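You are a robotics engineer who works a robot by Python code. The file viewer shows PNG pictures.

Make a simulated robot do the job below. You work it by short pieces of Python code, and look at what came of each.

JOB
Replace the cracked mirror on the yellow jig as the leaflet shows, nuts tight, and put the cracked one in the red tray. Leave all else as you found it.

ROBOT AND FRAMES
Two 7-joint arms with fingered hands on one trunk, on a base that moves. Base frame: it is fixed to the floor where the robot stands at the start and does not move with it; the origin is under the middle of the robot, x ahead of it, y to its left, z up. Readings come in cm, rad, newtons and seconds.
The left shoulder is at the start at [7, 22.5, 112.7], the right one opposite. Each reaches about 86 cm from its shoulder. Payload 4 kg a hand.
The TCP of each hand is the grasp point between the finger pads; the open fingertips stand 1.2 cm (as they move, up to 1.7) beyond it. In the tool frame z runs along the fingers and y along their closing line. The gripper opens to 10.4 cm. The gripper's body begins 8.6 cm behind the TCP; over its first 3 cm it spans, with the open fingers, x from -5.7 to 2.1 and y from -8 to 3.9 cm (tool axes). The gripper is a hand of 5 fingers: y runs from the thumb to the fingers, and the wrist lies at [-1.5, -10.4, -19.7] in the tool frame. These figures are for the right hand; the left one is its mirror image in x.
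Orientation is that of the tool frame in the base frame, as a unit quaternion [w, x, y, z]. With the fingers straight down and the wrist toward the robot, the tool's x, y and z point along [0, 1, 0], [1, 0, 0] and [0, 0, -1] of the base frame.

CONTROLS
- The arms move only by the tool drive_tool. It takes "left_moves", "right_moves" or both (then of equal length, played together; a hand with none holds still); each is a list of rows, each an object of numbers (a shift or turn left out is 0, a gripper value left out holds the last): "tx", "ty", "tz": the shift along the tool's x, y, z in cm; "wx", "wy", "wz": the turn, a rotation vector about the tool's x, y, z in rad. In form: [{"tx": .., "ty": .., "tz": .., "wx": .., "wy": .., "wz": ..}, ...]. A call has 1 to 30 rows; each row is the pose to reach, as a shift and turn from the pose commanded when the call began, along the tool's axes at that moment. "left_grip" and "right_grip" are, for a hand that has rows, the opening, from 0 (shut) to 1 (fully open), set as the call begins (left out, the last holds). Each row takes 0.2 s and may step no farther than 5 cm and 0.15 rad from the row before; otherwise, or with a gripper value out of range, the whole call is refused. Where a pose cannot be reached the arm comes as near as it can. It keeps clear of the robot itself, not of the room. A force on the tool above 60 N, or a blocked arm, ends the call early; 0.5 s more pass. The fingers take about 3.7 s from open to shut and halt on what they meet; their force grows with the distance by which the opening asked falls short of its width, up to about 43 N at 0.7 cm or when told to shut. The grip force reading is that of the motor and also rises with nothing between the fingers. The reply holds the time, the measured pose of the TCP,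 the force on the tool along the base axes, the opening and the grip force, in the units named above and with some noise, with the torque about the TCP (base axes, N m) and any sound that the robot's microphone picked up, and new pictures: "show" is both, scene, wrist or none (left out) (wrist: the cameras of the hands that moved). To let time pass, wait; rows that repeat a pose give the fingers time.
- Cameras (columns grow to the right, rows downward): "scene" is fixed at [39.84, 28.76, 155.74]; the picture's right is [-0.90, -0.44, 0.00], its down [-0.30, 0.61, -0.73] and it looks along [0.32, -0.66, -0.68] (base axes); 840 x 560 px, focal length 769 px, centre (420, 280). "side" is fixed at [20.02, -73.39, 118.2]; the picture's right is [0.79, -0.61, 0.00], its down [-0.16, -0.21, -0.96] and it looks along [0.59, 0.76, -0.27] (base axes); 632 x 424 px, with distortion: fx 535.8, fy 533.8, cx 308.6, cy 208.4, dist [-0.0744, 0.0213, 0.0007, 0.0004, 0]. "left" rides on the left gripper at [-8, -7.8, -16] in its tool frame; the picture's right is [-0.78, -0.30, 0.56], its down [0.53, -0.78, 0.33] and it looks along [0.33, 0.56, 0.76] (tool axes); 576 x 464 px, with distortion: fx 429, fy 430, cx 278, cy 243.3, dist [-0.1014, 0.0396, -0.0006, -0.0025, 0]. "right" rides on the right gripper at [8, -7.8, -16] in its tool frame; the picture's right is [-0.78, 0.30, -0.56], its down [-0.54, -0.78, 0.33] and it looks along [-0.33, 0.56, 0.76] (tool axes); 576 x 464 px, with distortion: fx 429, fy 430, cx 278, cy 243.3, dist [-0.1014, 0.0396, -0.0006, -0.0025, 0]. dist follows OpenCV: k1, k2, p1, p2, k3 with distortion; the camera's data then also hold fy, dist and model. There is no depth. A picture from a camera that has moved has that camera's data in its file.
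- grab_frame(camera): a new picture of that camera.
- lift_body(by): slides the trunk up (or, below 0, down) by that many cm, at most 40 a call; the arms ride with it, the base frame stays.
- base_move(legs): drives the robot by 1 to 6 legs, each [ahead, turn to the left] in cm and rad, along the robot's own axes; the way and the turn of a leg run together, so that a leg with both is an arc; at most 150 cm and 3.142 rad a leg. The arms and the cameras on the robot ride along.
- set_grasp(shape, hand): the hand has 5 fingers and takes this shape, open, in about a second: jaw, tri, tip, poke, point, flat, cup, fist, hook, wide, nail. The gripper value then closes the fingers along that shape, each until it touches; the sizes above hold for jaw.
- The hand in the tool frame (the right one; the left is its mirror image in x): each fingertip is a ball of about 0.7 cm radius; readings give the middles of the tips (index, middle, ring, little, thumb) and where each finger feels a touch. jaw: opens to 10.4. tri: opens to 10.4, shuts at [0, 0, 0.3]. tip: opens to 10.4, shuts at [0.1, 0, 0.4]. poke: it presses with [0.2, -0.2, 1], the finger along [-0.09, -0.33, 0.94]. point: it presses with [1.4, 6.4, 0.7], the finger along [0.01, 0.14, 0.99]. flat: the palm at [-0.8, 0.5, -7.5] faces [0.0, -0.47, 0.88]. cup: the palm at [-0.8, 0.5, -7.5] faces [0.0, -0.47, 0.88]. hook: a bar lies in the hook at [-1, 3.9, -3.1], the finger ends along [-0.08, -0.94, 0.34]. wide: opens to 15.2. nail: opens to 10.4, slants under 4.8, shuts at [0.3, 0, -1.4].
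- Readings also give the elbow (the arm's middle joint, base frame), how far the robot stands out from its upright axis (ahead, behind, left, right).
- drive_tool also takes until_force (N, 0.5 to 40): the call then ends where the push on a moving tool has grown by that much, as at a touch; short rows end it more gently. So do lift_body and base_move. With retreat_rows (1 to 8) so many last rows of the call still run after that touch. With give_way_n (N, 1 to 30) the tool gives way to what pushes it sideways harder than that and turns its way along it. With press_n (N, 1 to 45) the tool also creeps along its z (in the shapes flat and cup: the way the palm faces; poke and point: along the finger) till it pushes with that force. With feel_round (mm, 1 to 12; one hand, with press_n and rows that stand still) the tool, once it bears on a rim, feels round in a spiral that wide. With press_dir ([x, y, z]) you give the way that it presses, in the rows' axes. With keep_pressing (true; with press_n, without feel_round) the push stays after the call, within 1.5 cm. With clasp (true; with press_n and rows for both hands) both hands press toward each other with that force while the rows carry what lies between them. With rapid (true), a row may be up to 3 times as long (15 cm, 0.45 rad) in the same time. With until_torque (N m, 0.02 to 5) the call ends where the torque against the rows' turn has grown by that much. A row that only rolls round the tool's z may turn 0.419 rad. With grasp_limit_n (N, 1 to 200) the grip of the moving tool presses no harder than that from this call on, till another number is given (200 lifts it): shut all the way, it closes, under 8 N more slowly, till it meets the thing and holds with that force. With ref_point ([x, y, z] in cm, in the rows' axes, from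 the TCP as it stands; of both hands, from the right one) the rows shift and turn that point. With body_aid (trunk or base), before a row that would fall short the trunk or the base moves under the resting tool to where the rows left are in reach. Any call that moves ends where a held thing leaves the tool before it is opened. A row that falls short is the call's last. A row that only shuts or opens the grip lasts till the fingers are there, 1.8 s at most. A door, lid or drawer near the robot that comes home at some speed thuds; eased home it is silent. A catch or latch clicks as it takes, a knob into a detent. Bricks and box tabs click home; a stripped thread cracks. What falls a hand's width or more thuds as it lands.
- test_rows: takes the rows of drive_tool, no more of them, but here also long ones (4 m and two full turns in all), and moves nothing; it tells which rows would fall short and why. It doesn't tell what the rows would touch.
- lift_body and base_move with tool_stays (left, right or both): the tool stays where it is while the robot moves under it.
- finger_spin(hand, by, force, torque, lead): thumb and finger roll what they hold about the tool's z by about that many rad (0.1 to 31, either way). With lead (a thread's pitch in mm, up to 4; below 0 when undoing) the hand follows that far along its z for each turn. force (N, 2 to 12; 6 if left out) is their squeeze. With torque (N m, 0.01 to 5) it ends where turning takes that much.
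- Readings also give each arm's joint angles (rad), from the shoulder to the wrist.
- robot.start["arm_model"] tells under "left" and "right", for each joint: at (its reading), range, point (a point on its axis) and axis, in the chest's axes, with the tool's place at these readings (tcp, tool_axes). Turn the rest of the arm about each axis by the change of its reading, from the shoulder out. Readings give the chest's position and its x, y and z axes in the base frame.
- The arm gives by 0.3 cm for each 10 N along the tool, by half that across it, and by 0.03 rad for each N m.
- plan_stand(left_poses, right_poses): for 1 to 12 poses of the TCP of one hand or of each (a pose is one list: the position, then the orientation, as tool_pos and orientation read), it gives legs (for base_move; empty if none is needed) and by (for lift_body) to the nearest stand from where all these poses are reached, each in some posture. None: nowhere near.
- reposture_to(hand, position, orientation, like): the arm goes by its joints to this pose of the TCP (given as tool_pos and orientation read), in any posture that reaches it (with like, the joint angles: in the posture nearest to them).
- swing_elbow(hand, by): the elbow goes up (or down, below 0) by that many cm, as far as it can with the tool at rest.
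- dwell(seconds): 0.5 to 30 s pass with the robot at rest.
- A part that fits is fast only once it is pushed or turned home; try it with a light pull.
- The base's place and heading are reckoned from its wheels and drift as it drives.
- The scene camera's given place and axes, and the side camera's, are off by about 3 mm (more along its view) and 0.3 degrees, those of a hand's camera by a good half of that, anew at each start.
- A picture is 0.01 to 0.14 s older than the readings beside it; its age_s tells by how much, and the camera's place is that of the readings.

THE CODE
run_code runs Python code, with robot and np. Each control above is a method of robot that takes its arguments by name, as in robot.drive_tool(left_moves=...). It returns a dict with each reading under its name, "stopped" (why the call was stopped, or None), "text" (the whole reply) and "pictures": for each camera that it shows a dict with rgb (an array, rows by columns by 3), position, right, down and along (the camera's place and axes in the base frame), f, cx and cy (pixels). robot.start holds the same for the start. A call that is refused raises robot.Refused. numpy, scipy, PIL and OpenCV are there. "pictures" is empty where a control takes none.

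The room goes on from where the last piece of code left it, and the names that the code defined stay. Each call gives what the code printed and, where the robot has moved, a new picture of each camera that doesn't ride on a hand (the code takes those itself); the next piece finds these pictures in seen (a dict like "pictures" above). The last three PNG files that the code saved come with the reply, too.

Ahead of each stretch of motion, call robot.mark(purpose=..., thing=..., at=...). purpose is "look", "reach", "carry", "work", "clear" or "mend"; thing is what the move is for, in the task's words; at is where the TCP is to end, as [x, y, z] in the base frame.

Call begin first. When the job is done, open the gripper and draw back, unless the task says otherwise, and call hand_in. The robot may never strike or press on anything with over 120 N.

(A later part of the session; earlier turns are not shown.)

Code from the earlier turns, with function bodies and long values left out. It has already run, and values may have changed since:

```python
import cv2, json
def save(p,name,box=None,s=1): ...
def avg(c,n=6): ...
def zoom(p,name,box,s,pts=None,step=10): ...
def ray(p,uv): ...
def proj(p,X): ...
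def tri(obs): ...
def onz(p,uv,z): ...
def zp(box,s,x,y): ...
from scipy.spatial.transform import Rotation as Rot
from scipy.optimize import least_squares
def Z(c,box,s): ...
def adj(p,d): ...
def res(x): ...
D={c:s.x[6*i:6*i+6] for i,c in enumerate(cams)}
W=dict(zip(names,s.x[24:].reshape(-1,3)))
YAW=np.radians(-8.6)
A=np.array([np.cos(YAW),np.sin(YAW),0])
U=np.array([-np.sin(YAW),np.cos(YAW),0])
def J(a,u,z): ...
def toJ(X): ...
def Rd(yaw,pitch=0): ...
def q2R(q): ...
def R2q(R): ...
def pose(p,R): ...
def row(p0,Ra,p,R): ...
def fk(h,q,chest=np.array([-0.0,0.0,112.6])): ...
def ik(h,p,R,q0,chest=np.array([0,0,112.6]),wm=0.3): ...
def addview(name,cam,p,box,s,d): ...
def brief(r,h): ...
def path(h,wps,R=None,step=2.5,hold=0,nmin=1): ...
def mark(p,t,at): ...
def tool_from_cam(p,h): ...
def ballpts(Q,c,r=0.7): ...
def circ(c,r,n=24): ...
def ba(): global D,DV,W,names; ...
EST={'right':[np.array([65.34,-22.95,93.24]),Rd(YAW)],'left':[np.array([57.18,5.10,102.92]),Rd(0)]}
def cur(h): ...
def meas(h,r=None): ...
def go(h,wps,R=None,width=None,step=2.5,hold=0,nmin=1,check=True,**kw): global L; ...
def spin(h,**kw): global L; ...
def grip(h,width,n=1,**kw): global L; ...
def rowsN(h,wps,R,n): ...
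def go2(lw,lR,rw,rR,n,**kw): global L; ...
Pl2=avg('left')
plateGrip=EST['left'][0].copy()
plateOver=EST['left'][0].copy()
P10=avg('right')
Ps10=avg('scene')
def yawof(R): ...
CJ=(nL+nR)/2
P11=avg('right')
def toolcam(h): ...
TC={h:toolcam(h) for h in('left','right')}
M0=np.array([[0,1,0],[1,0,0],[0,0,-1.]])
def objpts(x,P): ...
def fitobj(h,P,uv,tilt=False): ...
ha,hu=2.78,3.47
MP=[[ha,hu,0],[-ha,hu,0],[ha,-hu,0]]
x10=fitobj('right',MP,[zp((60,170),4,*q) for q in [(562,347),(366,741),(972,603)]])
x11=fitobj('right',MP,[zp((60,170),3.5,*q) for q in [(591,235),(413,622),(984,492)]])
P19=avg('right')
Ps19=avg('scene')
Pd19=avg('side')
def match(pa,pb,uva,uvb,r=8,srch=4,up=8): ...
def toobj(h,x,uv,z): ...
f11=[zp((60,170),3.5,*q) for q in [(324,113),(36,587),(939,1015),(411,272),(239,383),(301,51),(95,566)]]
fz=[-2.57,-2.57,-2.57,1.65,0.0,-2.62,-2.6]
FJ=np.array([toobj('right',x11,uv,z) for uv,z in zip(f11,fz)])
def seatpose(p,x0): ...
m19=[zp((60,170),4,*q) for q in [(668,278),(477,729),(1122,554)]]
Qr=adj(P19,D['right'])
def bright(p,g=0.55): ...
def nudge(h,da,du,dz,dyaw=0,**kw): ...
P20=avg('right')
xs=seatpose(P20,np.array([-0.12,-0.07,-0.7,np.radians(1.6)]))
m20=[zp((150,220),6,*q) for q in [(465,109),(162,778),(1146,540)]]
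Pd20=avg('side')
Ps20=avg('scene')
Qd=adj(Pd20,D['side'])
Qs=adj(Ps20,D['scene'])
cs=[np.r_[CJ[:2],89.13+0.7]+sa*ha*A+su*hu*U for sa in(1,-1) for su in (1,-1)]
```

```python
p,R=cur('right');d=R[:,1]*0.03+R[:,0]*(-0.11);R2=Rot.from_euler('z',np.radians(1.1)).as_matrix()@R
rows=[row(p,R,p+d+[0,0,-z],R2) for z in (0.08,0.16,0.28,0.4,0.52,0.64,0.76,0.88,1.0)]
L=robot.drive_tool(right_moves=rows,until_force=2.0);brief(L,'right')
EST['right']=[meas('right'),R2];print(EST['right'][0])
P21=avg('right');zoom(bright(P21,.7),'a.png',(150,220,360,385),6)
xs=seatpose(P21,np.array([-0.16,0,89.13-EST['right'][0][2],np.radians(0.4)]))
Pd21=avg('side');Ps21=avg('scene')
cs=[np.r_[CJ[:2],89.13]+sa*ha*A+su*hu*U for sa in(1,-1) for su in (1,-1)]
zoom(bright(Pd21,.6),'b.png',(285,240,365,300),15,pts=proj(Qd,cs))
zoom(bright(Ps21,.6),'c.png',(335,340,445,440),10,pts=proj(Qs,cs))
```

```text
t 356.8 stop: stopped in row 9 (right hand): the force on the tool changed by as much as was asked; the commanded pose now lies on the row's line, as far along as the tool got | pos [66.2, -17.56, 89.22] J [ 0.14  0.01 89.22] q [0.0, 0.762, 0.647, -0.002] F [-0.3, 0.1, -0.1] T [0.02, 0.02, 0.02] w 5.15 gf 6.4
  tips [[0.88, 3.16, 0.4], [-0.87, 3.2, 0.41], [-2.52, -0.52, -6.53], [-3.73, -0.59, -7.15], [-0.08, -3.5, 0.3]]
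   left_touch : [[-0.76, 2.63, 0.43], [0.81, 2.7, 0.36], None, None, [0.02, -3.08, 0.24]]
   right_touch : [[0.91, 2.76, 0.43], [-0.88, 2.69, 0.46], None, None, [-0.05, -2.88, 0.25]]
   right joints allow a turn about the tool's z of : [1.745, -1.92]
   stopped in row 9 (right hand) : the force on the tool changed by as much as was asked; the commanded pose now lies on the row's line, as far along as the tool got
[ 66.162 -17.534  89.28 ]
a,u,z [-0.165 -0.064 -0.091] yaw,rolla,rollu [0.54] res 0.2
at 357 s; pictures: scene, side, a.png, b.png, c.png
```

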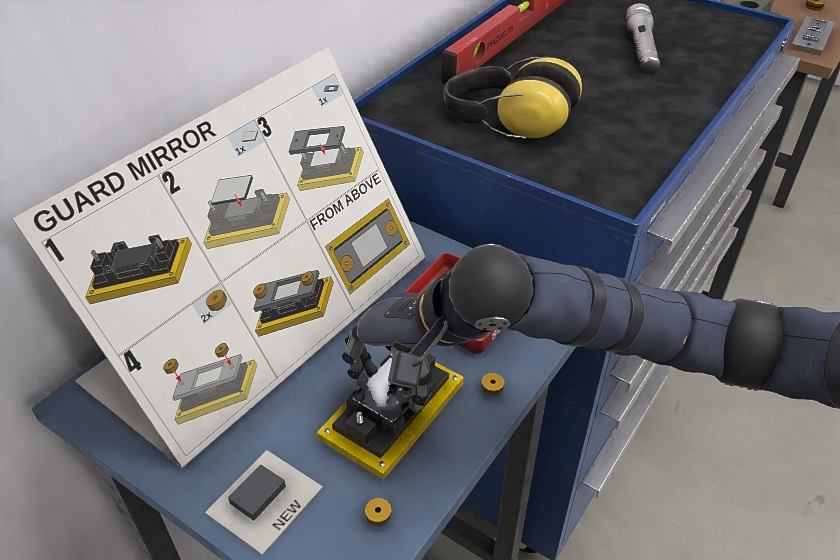

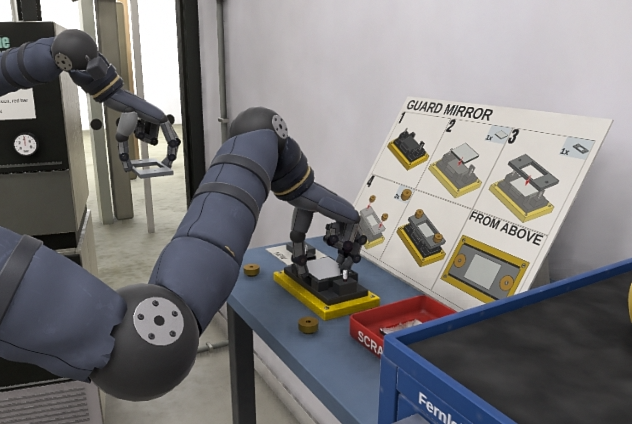

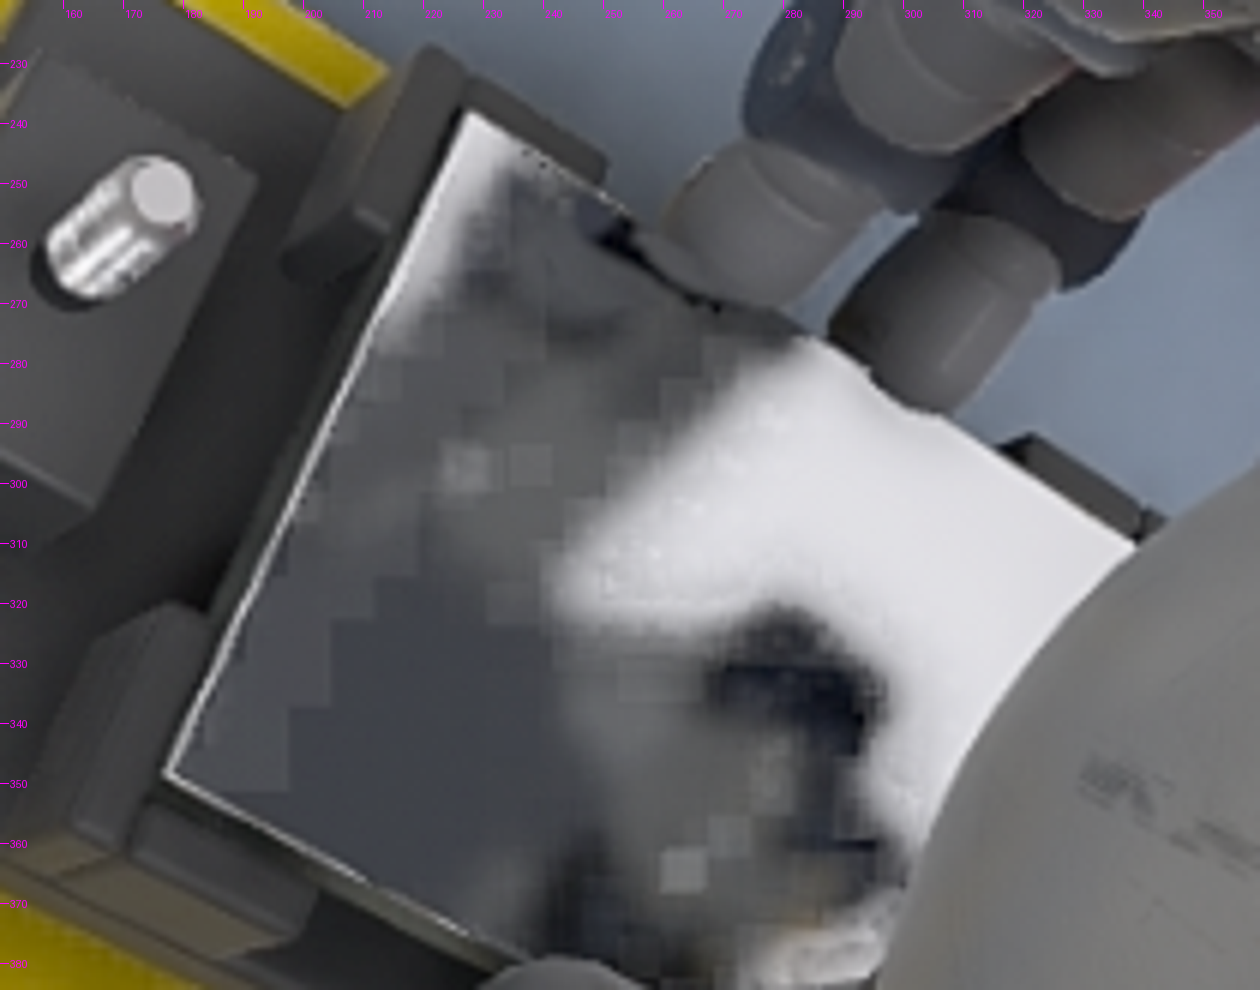

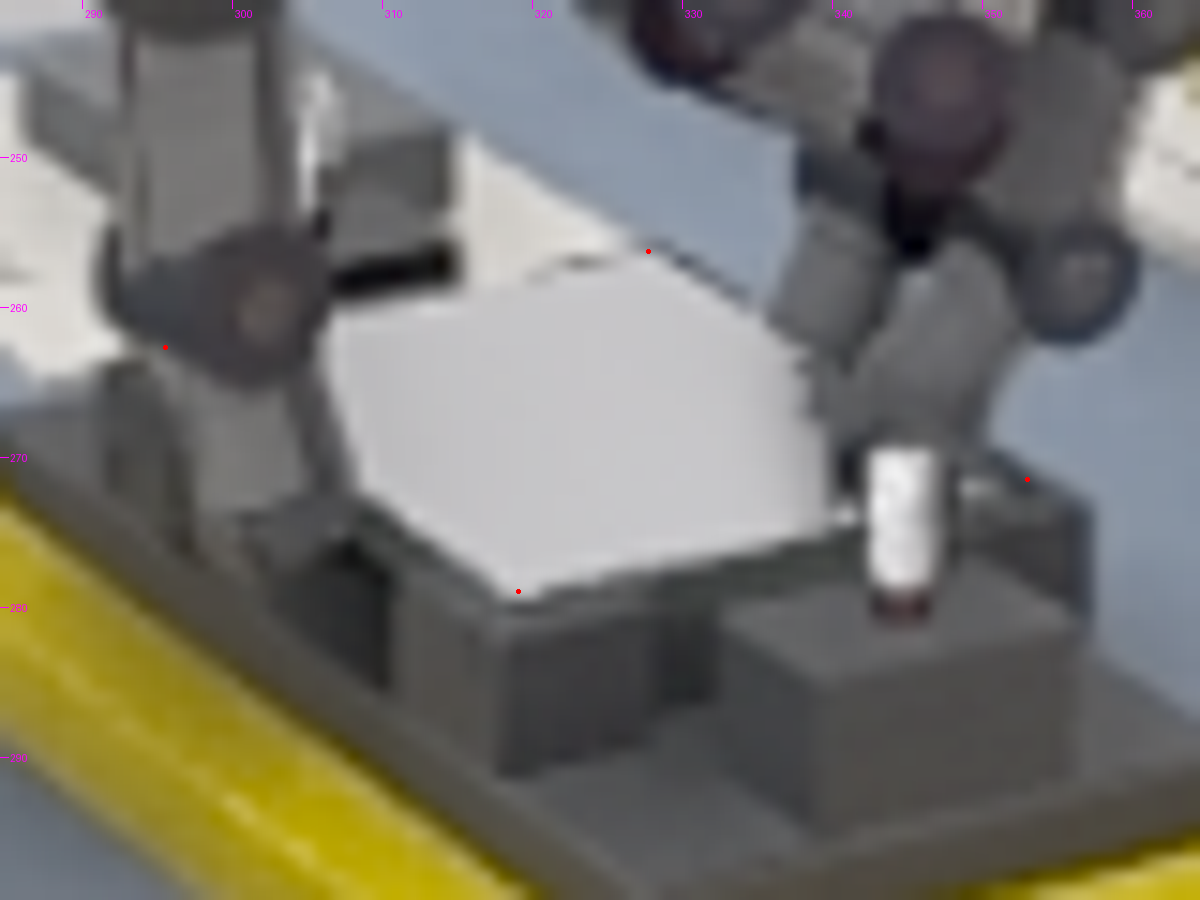

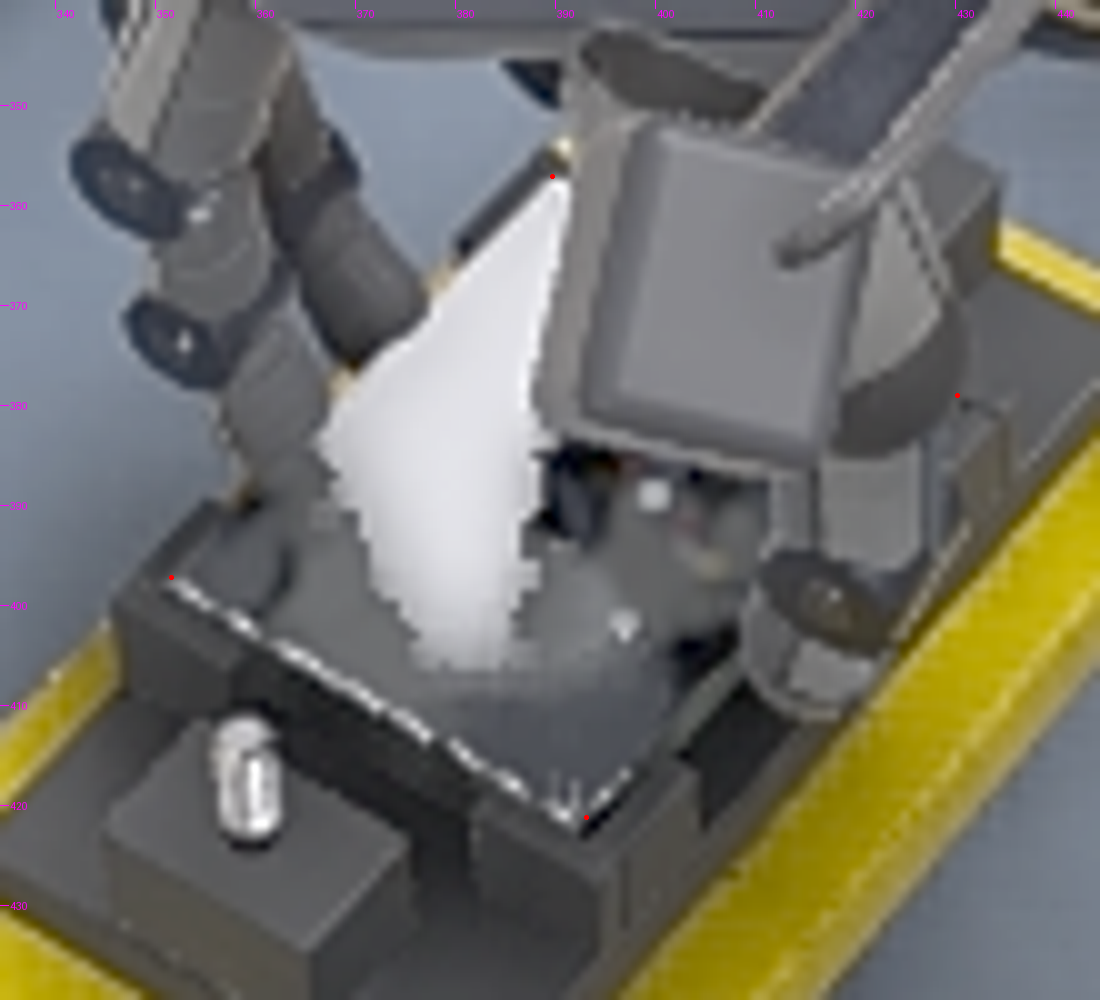

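```python
WAITR=J(-5,-21,97)
mark('clear','new mirror',WAITR)
grip('right',7.0)
p=EST['right'][0].copy()
go('right',[p+[0,0,3.5],J(-1,-6,95),WAITR],Rd(np.radians(20)),step=2.4)
print(L['right_elbow'])
Pd22=avg('side');Ps22=avg('scene')
zoom(bright(Ps22,.7),'a.png',(310,320,470,480),7)
zoom(bright(Ps10,.7),'b.png',(310,320,470,480),7)
```

```text
t 358.3 stop: None | pos [66.22, -17.57, 89.19] J [ 0.16  0.   89.19] q [0.001, 0.763, 0.646, -0.001] F [1.2, 0.0, 0.6] T [-0.03, 0.02, 0.01] w 7.15 gf 0.0
  tips [[0.91, 4.17, 0.42], [-0.9, 4.26, 0.37], [-2.47, -0.57, -5.75], [-3.76, -0.86, -6.28], [-0.03, -4.34, 0.33]]
   left_mean force : [0.02, 0.11, -0.98]
   left_touch : [[-0.75, 2.68, 0.41], [0.8, 2.66, 0.41], None, None, [-0.07, -3.14, 0.29]]
   right_mean force : [-0.18, -0.15, 0.25]
   right joints allow a turn about the tool's z of : [1.745, -1.92]
t 361.6 stop: None | pos [58.0, -37.57, 96.96] J [ -4.98 -21.    96.96] q [-0.001, 0.572, 0.821, 0.001] F [0.3, 0.8, 0.1] T [-0.01, 0.03, -0.01] w 7.15 gf 0.1
  tips [[0.91, 4.17, 0.42], [-0.9, 4.26, 0.37], [-2.51, -0.75, -5.64], [-3.6, -0.8, -6.24], [-0.03, -4.34, 0.33]]
   left_touch : [[-0.89, 2.72, 0.42], [0.8, 2.77, 0.43], None, None, [0.03, -3.25, 0.3]]
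   right joints allow a turn about the tool's z of : [3.316, -1.571]
  meas [ 57.96 -37.53  96.94] est [ 57.98 -37.57  97.  ]
[23.25, -48.0, 99.56]
at 362 s; pictures: scene, side, a.png, b.png
```

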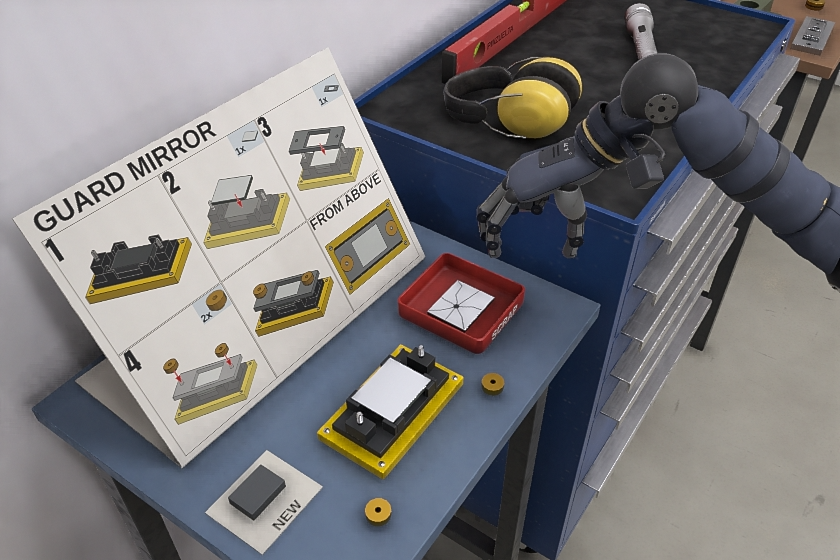

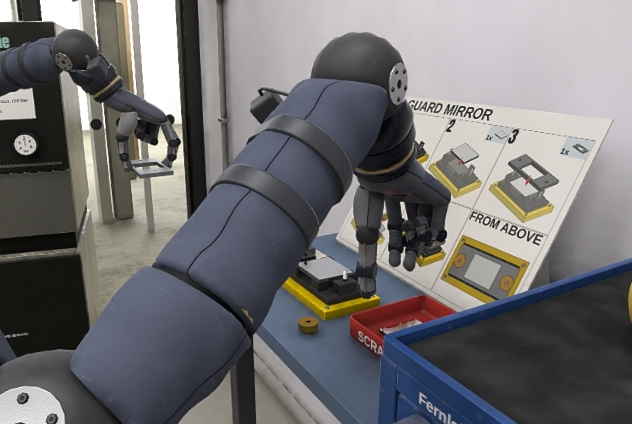

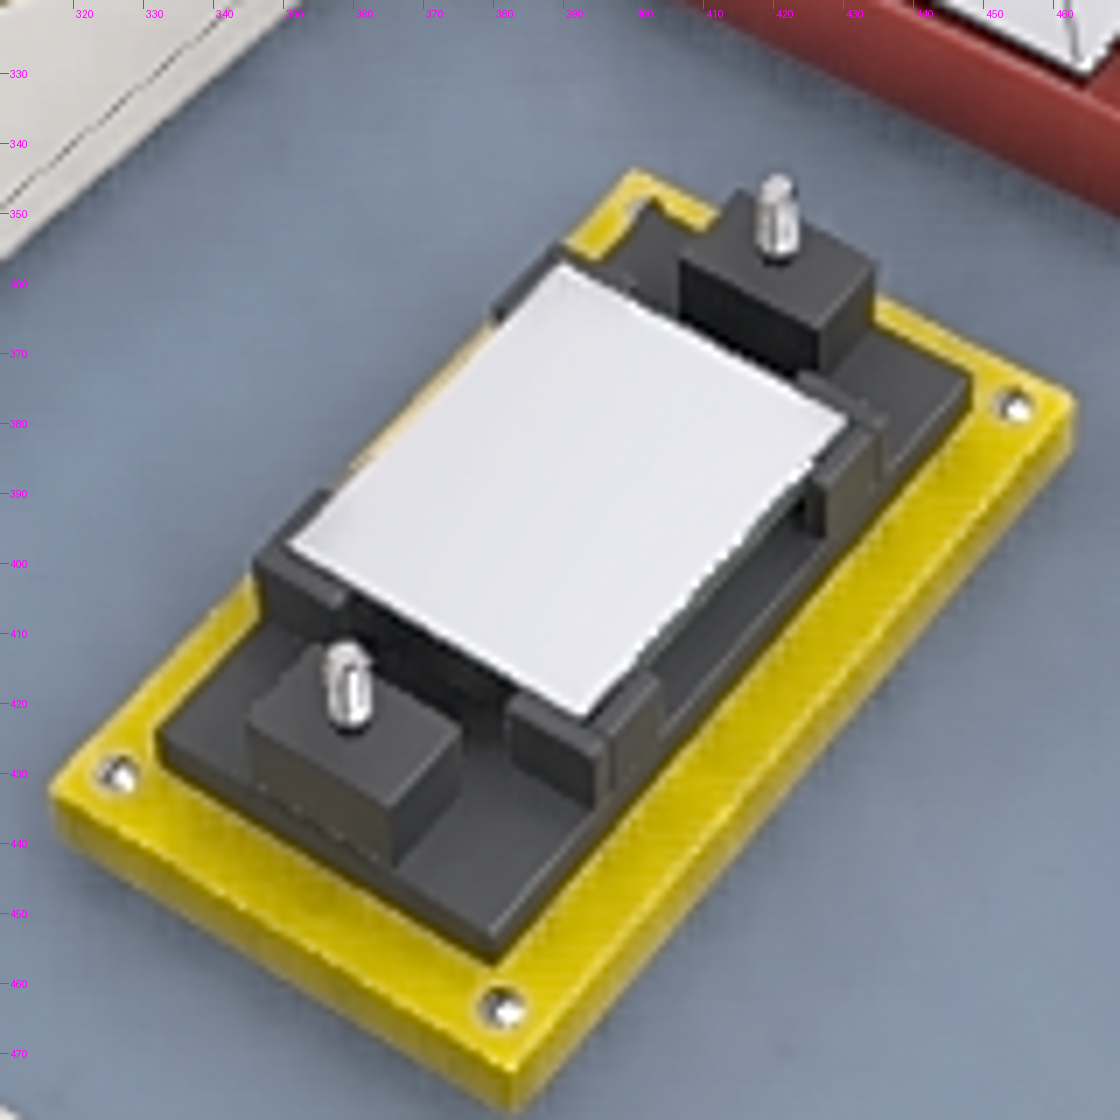

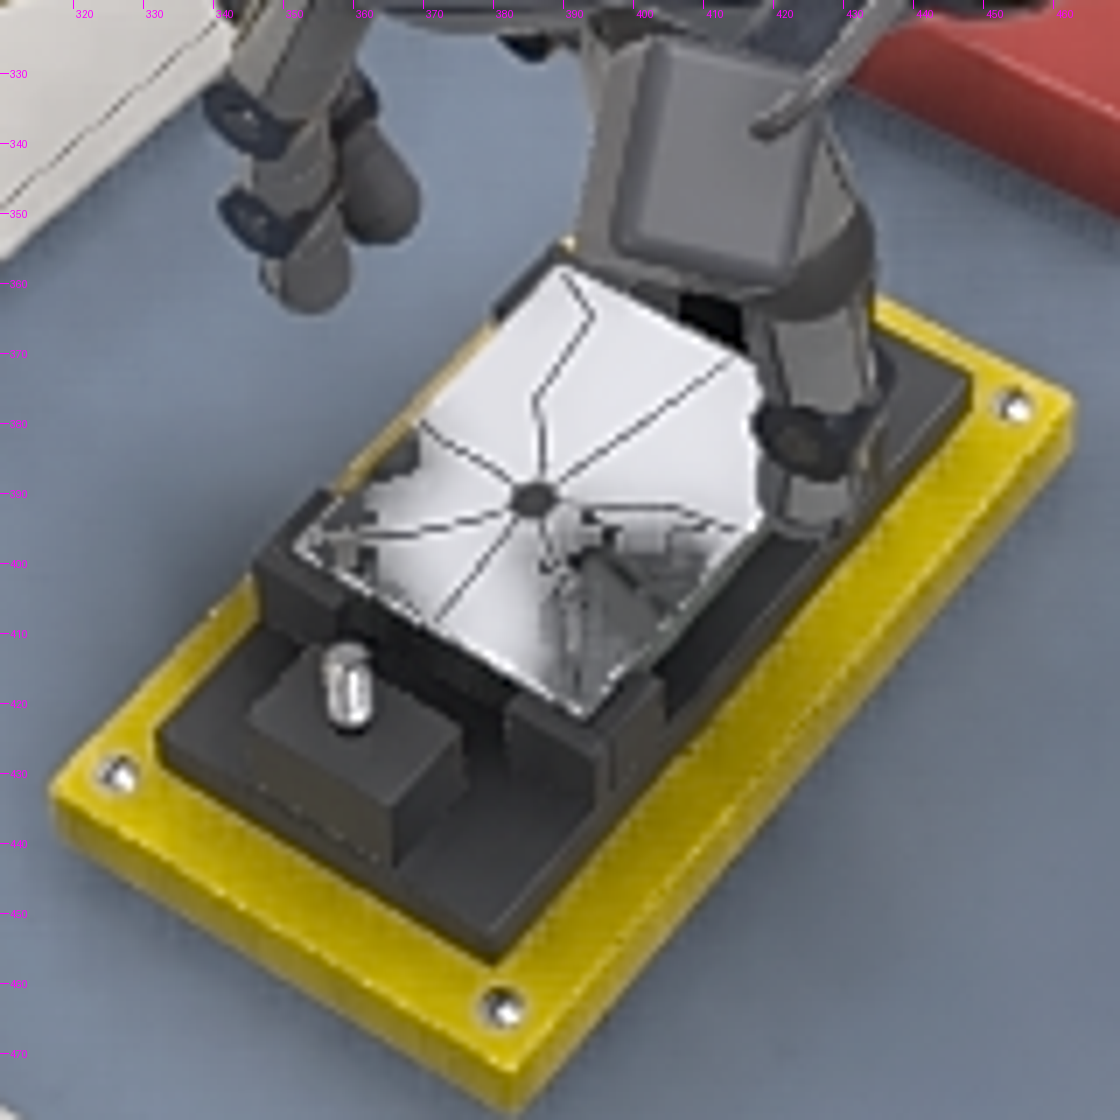

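```python
mark('carry','cover plate',plateGrip+0.06*A)
t=plateOver.copy();t[2]=92.1
go('left',[J(-8,19,98.5),J(-1.5,4,95.3),t],Rd(YAW),step=2.4)
print(L['left_joint angles'])
Pl7=avg('left');zoom(Pl7,'a.png',(150,150,520,464),3.5)
Ps23=avg('scene');zoom(bright(Ps23,.7),'b.png',(310,320,470,480),7)
Pd23=avg('side');zoom(bright(Pd23,.7),'c.png',(285,225,395,325),10)
```

```text
t 366.5 stop: None | pos [66.13, -17.77, 92.16] J [ 0.1  -0.21 92.16] q [-0.001, 0.758, 0.652, 0.001] F [-1.0, 0.5, -0.9] T [0.0, 0.01, 0.0] w 5.16 gf 10.1
  tips [[-0.84, 3.29, 0.45], [0.8, 3.2, 0.35], [2.49, -0.42, -6.64], [3.72, -0.54, -7.08], [0.0, -3.63, 0.3]]
   left_touch : [[-0.77, 2.56, 0.4], [0.77, 2.7, 0.39], None, None, [0.07, -3.03, 0.3]]
   left joints allow a turn about the tool's z of : [0.873, 0.0]
  meas [ 66.16 -17.69  92.14] est [ 66.06 -17.59  92.1 ]
[1.517, -0.311, -1.485, 0.703, 0.946, -1.194, 0.953]
at 366 s; pictures: scene, side, a.png, b.png, c.png
```

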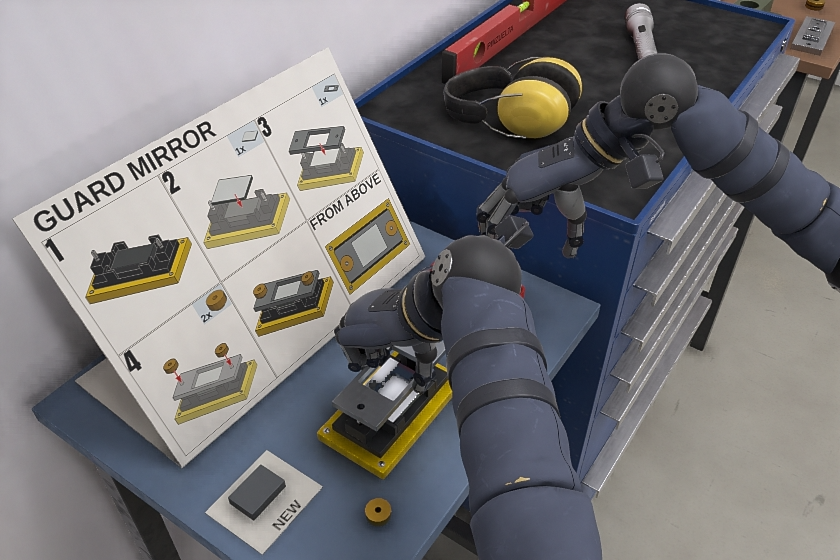

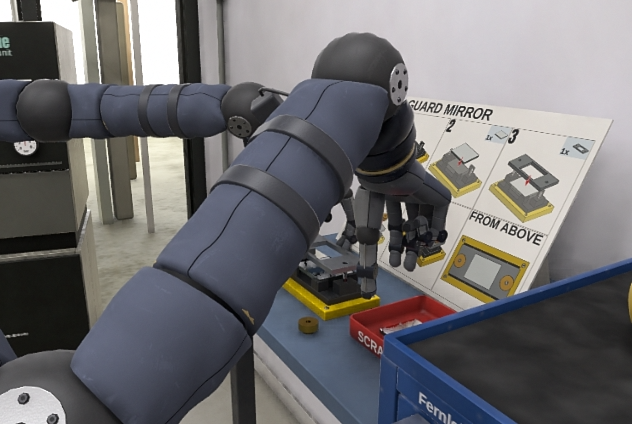

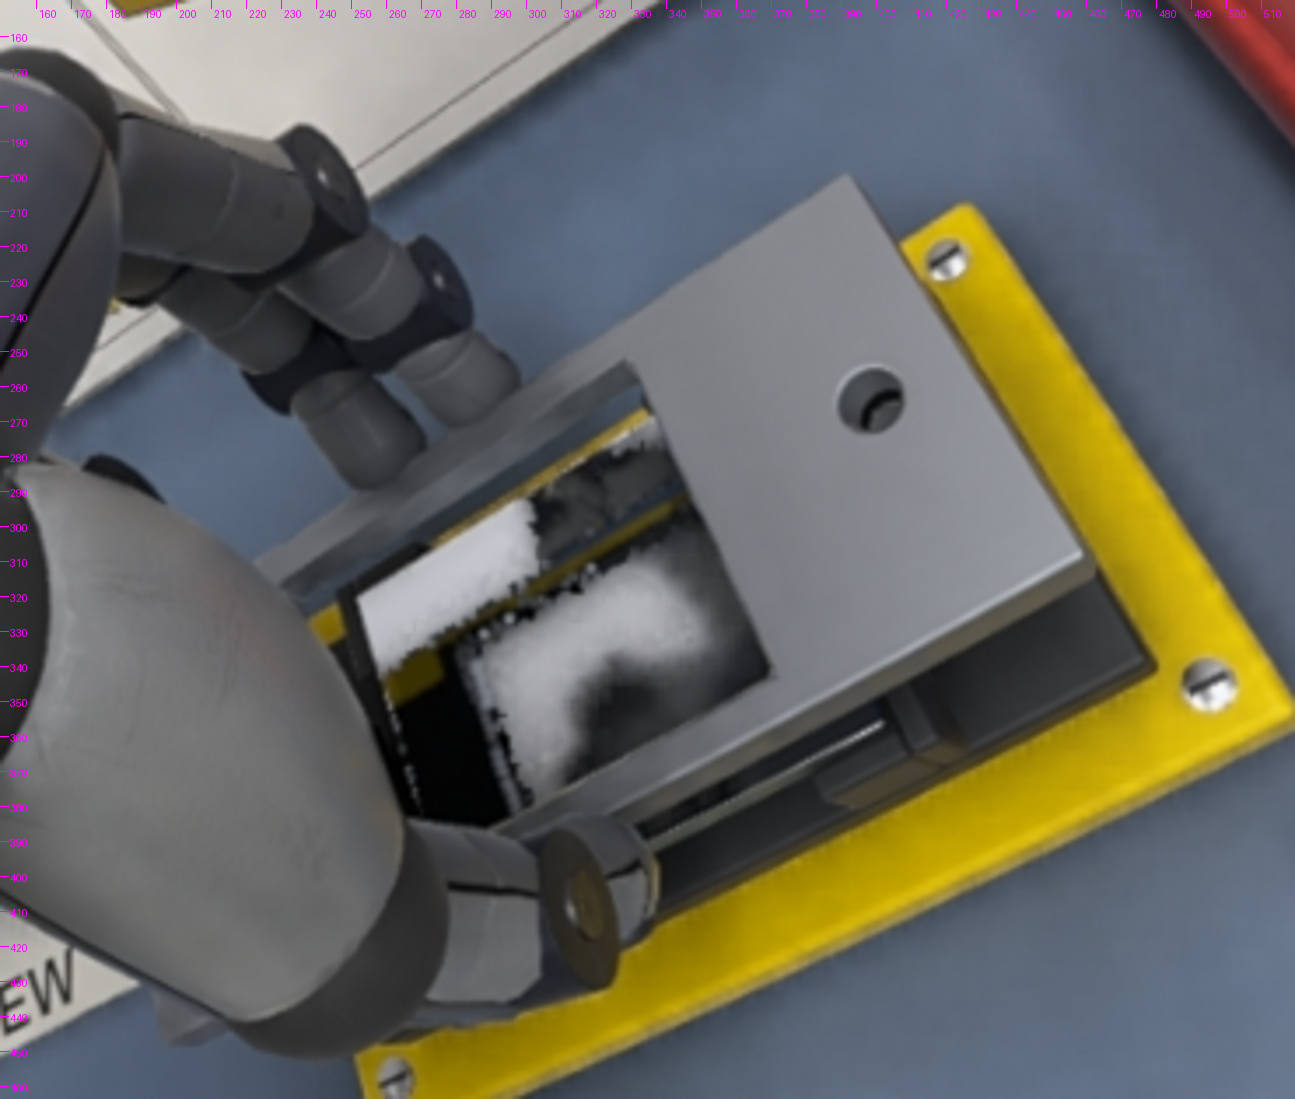

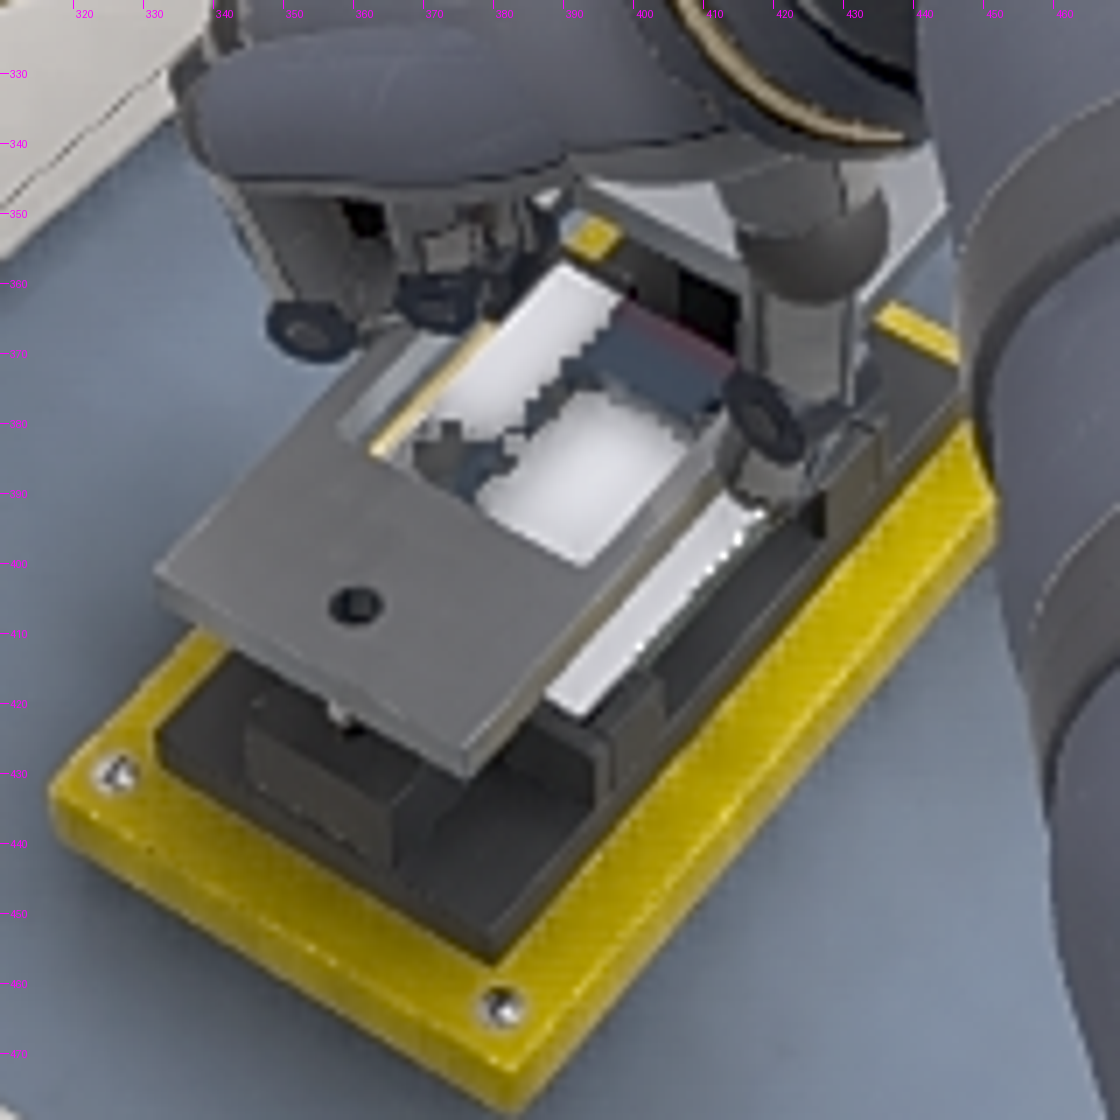

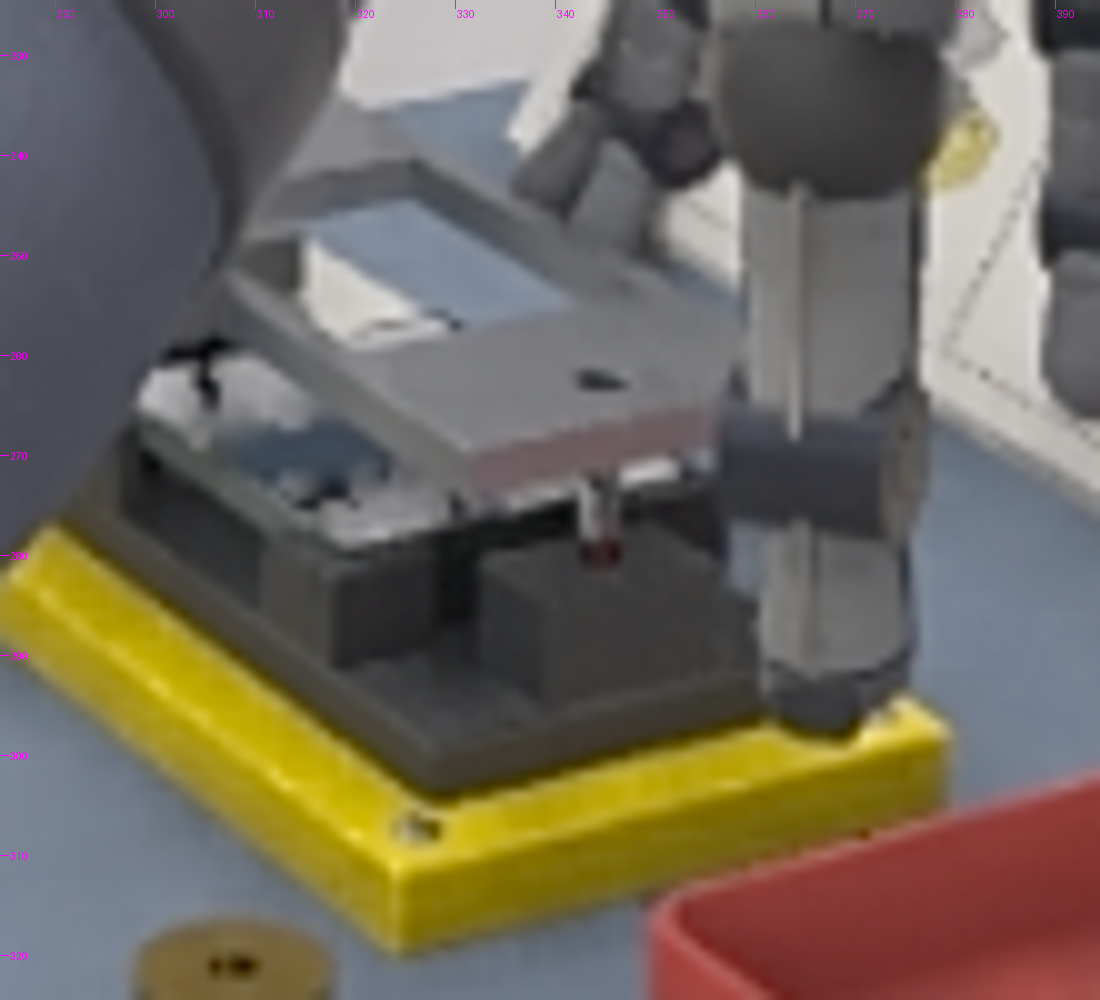

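```python
PP=np.array([[2.84,-6.77,0],[-2.84,-6.77,0],[0,-5.6,0],[2.32,-3.13,0],[-2.32,-3.13,0]])
zl=lambda q:zp((150,150),3.5,*q)
u2=[zl(q) for q in [(843,163),(1074,543),(864,389),(622,349),(767,663)]]
x2=fitobj('left',PP,u2)
PPc=np.array([toobj('left',x2,uv,0) for uv in u2]);print(PPc)
s2=[zl(q) for q in [(912,207),(1191,659),(318,1081),(1135,637)]]
SJ=np.array([toobj('left',x2,uv,-3.28) for uv in s2]);print(SJ)
def jigposeL(p,x0):
    g=proj(TC['left'],objpts(x0,SJ))
    return fitobj('left',SJ,[match(Pl2,p,a,b,r=4 if i==2 else 7)[0] for i,(a,b) in enumerate(zip(s2,g))])
xj=jigposeL(Pl7,x2+[-0.1,0.1,-2.05,0])
u7=[zl(q) for q in [(849,173),(1083,551),(871,399),(627,358),(773,675)]]
def platefit(xj,ul,ext):
    def f(y):
        Rm=Rot.from_rotvec([y[4],y[5],y[3]]).as_matrix()
        r=[(proj(TC['left'],objpts(xj,PPc@Rm.T+y[:3]))-np.array(ul)).ravel()/0.5]
        for Qc,Pt,uv in ext:
            q=Rm@np.array(Pt)+y[:3];r.append((proj(Qc,np.r_[CJ[:2],89.86]+q[0]*A+q[1]*U+[0,0,q[2]])[0]-uv)/0.3)
        return np.concatenate(r)
    s=least_squares(f,np.zeros(6));y=s.x;print('plate in jig',y[:3],'yaw,ra,ru',np.degrees(y[3:]),'res',s.fun.round(1))
    Rm=Rot.from_rotvec([y[4],y[5],y[3]]).as_matrix()
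    print('holes under',Rm@[0,5.6,-0.7]+y[:3],Rm@[0,-5.6,-0.7]+y[:3]);return y
y=platefit(xj,u7,[(Qs,[0,5.6,0],zp((310,320),7,356,607)),(Qs,[2.84,6.77,0],zp((310,320),7,154,569)),(Qd,[0,-5.6,0],zp((285,225),10,601,380)),(Qd,[-2.84,-6.77,0],zp((285,225),10,468,452)),(Qd,[2.32,3.13,0],zp((285,225),10,418,158))])
```

```text
a,u,z [-0.055 -0.005 -0.233] yaw,rolla,rollu [0.33] res 0.5
[[ 2.809 -6.781  0.   ]
 [-2.829 -6.777  0.   ]
 [ 0.001 -5.615  0.   ]
 [ 2.325 -3.105  0.   ]
 [-2.316 -3.119  0.   ]]
[[ 3.634 -7.037 -3.28 ]
 [-3.769 -7.011 -3.28 ]
 [-3.617  7.048 -3.28 ]
 [-3.227 -6.575 -3.28 ]]
a,u,z [-0.036  0.071 -2.254] yaw,rolla,rollu [0.34] res 0.15
plate in jig [-0.161 -0.082  2.033] yaw,ra,ru [ 0.298  1.02  -0.05 ] res [ 0.  -0.   0.   0.9  0.1 -0.3 -0.3 -0.2  0.8 -1.5 -0.5 -0.3 -0.3  0.4 -0.2  0.4 -0.6 -0.5 -1.7 -0. ]
holes under [-0.19   5.529  1.432] [-0.131 -5.669  1.233]
at 366 s; pictures: none, as the robot has not moved
```

```python
p,R=cur('left');d=R[:,1]*0.14+R[:,0]*0.06
R2=Rot.from_rotvec(np.radians(-0.7)*A).as_matrix()@Rot.from_euler('z',np.radians(-0.2)).as_matrix()@R
rows=[row(p,R,p+d+[0,0,-z],R2) for z in (0.08,0.18,0.3,0.45,0.6,0.8,1.0,1.25,1.5,1.7,1.85,2.0,2.15,2.3,2.4)]
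print(robot.test_rows(left_moves=rows)['text'][:60])
L=robot.drive_tool(left_moves=rows,until_force=3.0);brief(L,'left')
EST['left']=[meas('left'),R2];print(EST['left'][0])
Pl8=avg('left');zoom(Pl8,'a.png',(150,150,520,464),3.5)
Ps24=avg('scene');zoom(bright(Ps24,.7),'b.png',(310,320,470,480),7)
Pd24=avg('side');zoom(bright(Pd24,.7),'c.png',(285,225,395,325),10,pts=proj(Qd,[W['plNR'],W['winFL'],W['winNR']]))
```

```text
every row is in reach
left fingertips at the last pose, as n
t 370.1 stop: stopped in row 15 (left hand): the force on the tool changed by as much as was asked; the commanded pose now lies on the row's line, as far along as the tool got | pos [66.23, -17.61, 90.03] J [ 0.18 -0.03 90.03] q [0.005, 0.758, 0.652, -0.005] F [0.1, 0.3, 0.5] T [-0.01, 0.04, -0.03] w 5.17 gf 9.9
  tips [[-0.86, 3.03, 0.37], [0.8, 3.2, 0.35], [2.49, -0.42, -6.64], [3.72, -0.54, -7.08], [0.03, -3.63, 0.33]]
   left_touch : [[-0.9, 2.72, 0.53], [0.78, 2.71, 0.41], None, None, [0.08, -3.13, 0.3]]
   left joints allow a turn about the tool's z of : [0.873, 0.0]
   stopped in row 15 (left hand) : the force on the tool changed by as much as was asked; the commanded pose now lies on the row's line, as far along as the tool got
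[ 66.229 -17.66   90.019]
at 370 s; pictures: scene, side, a.png, b.png, c.png
```

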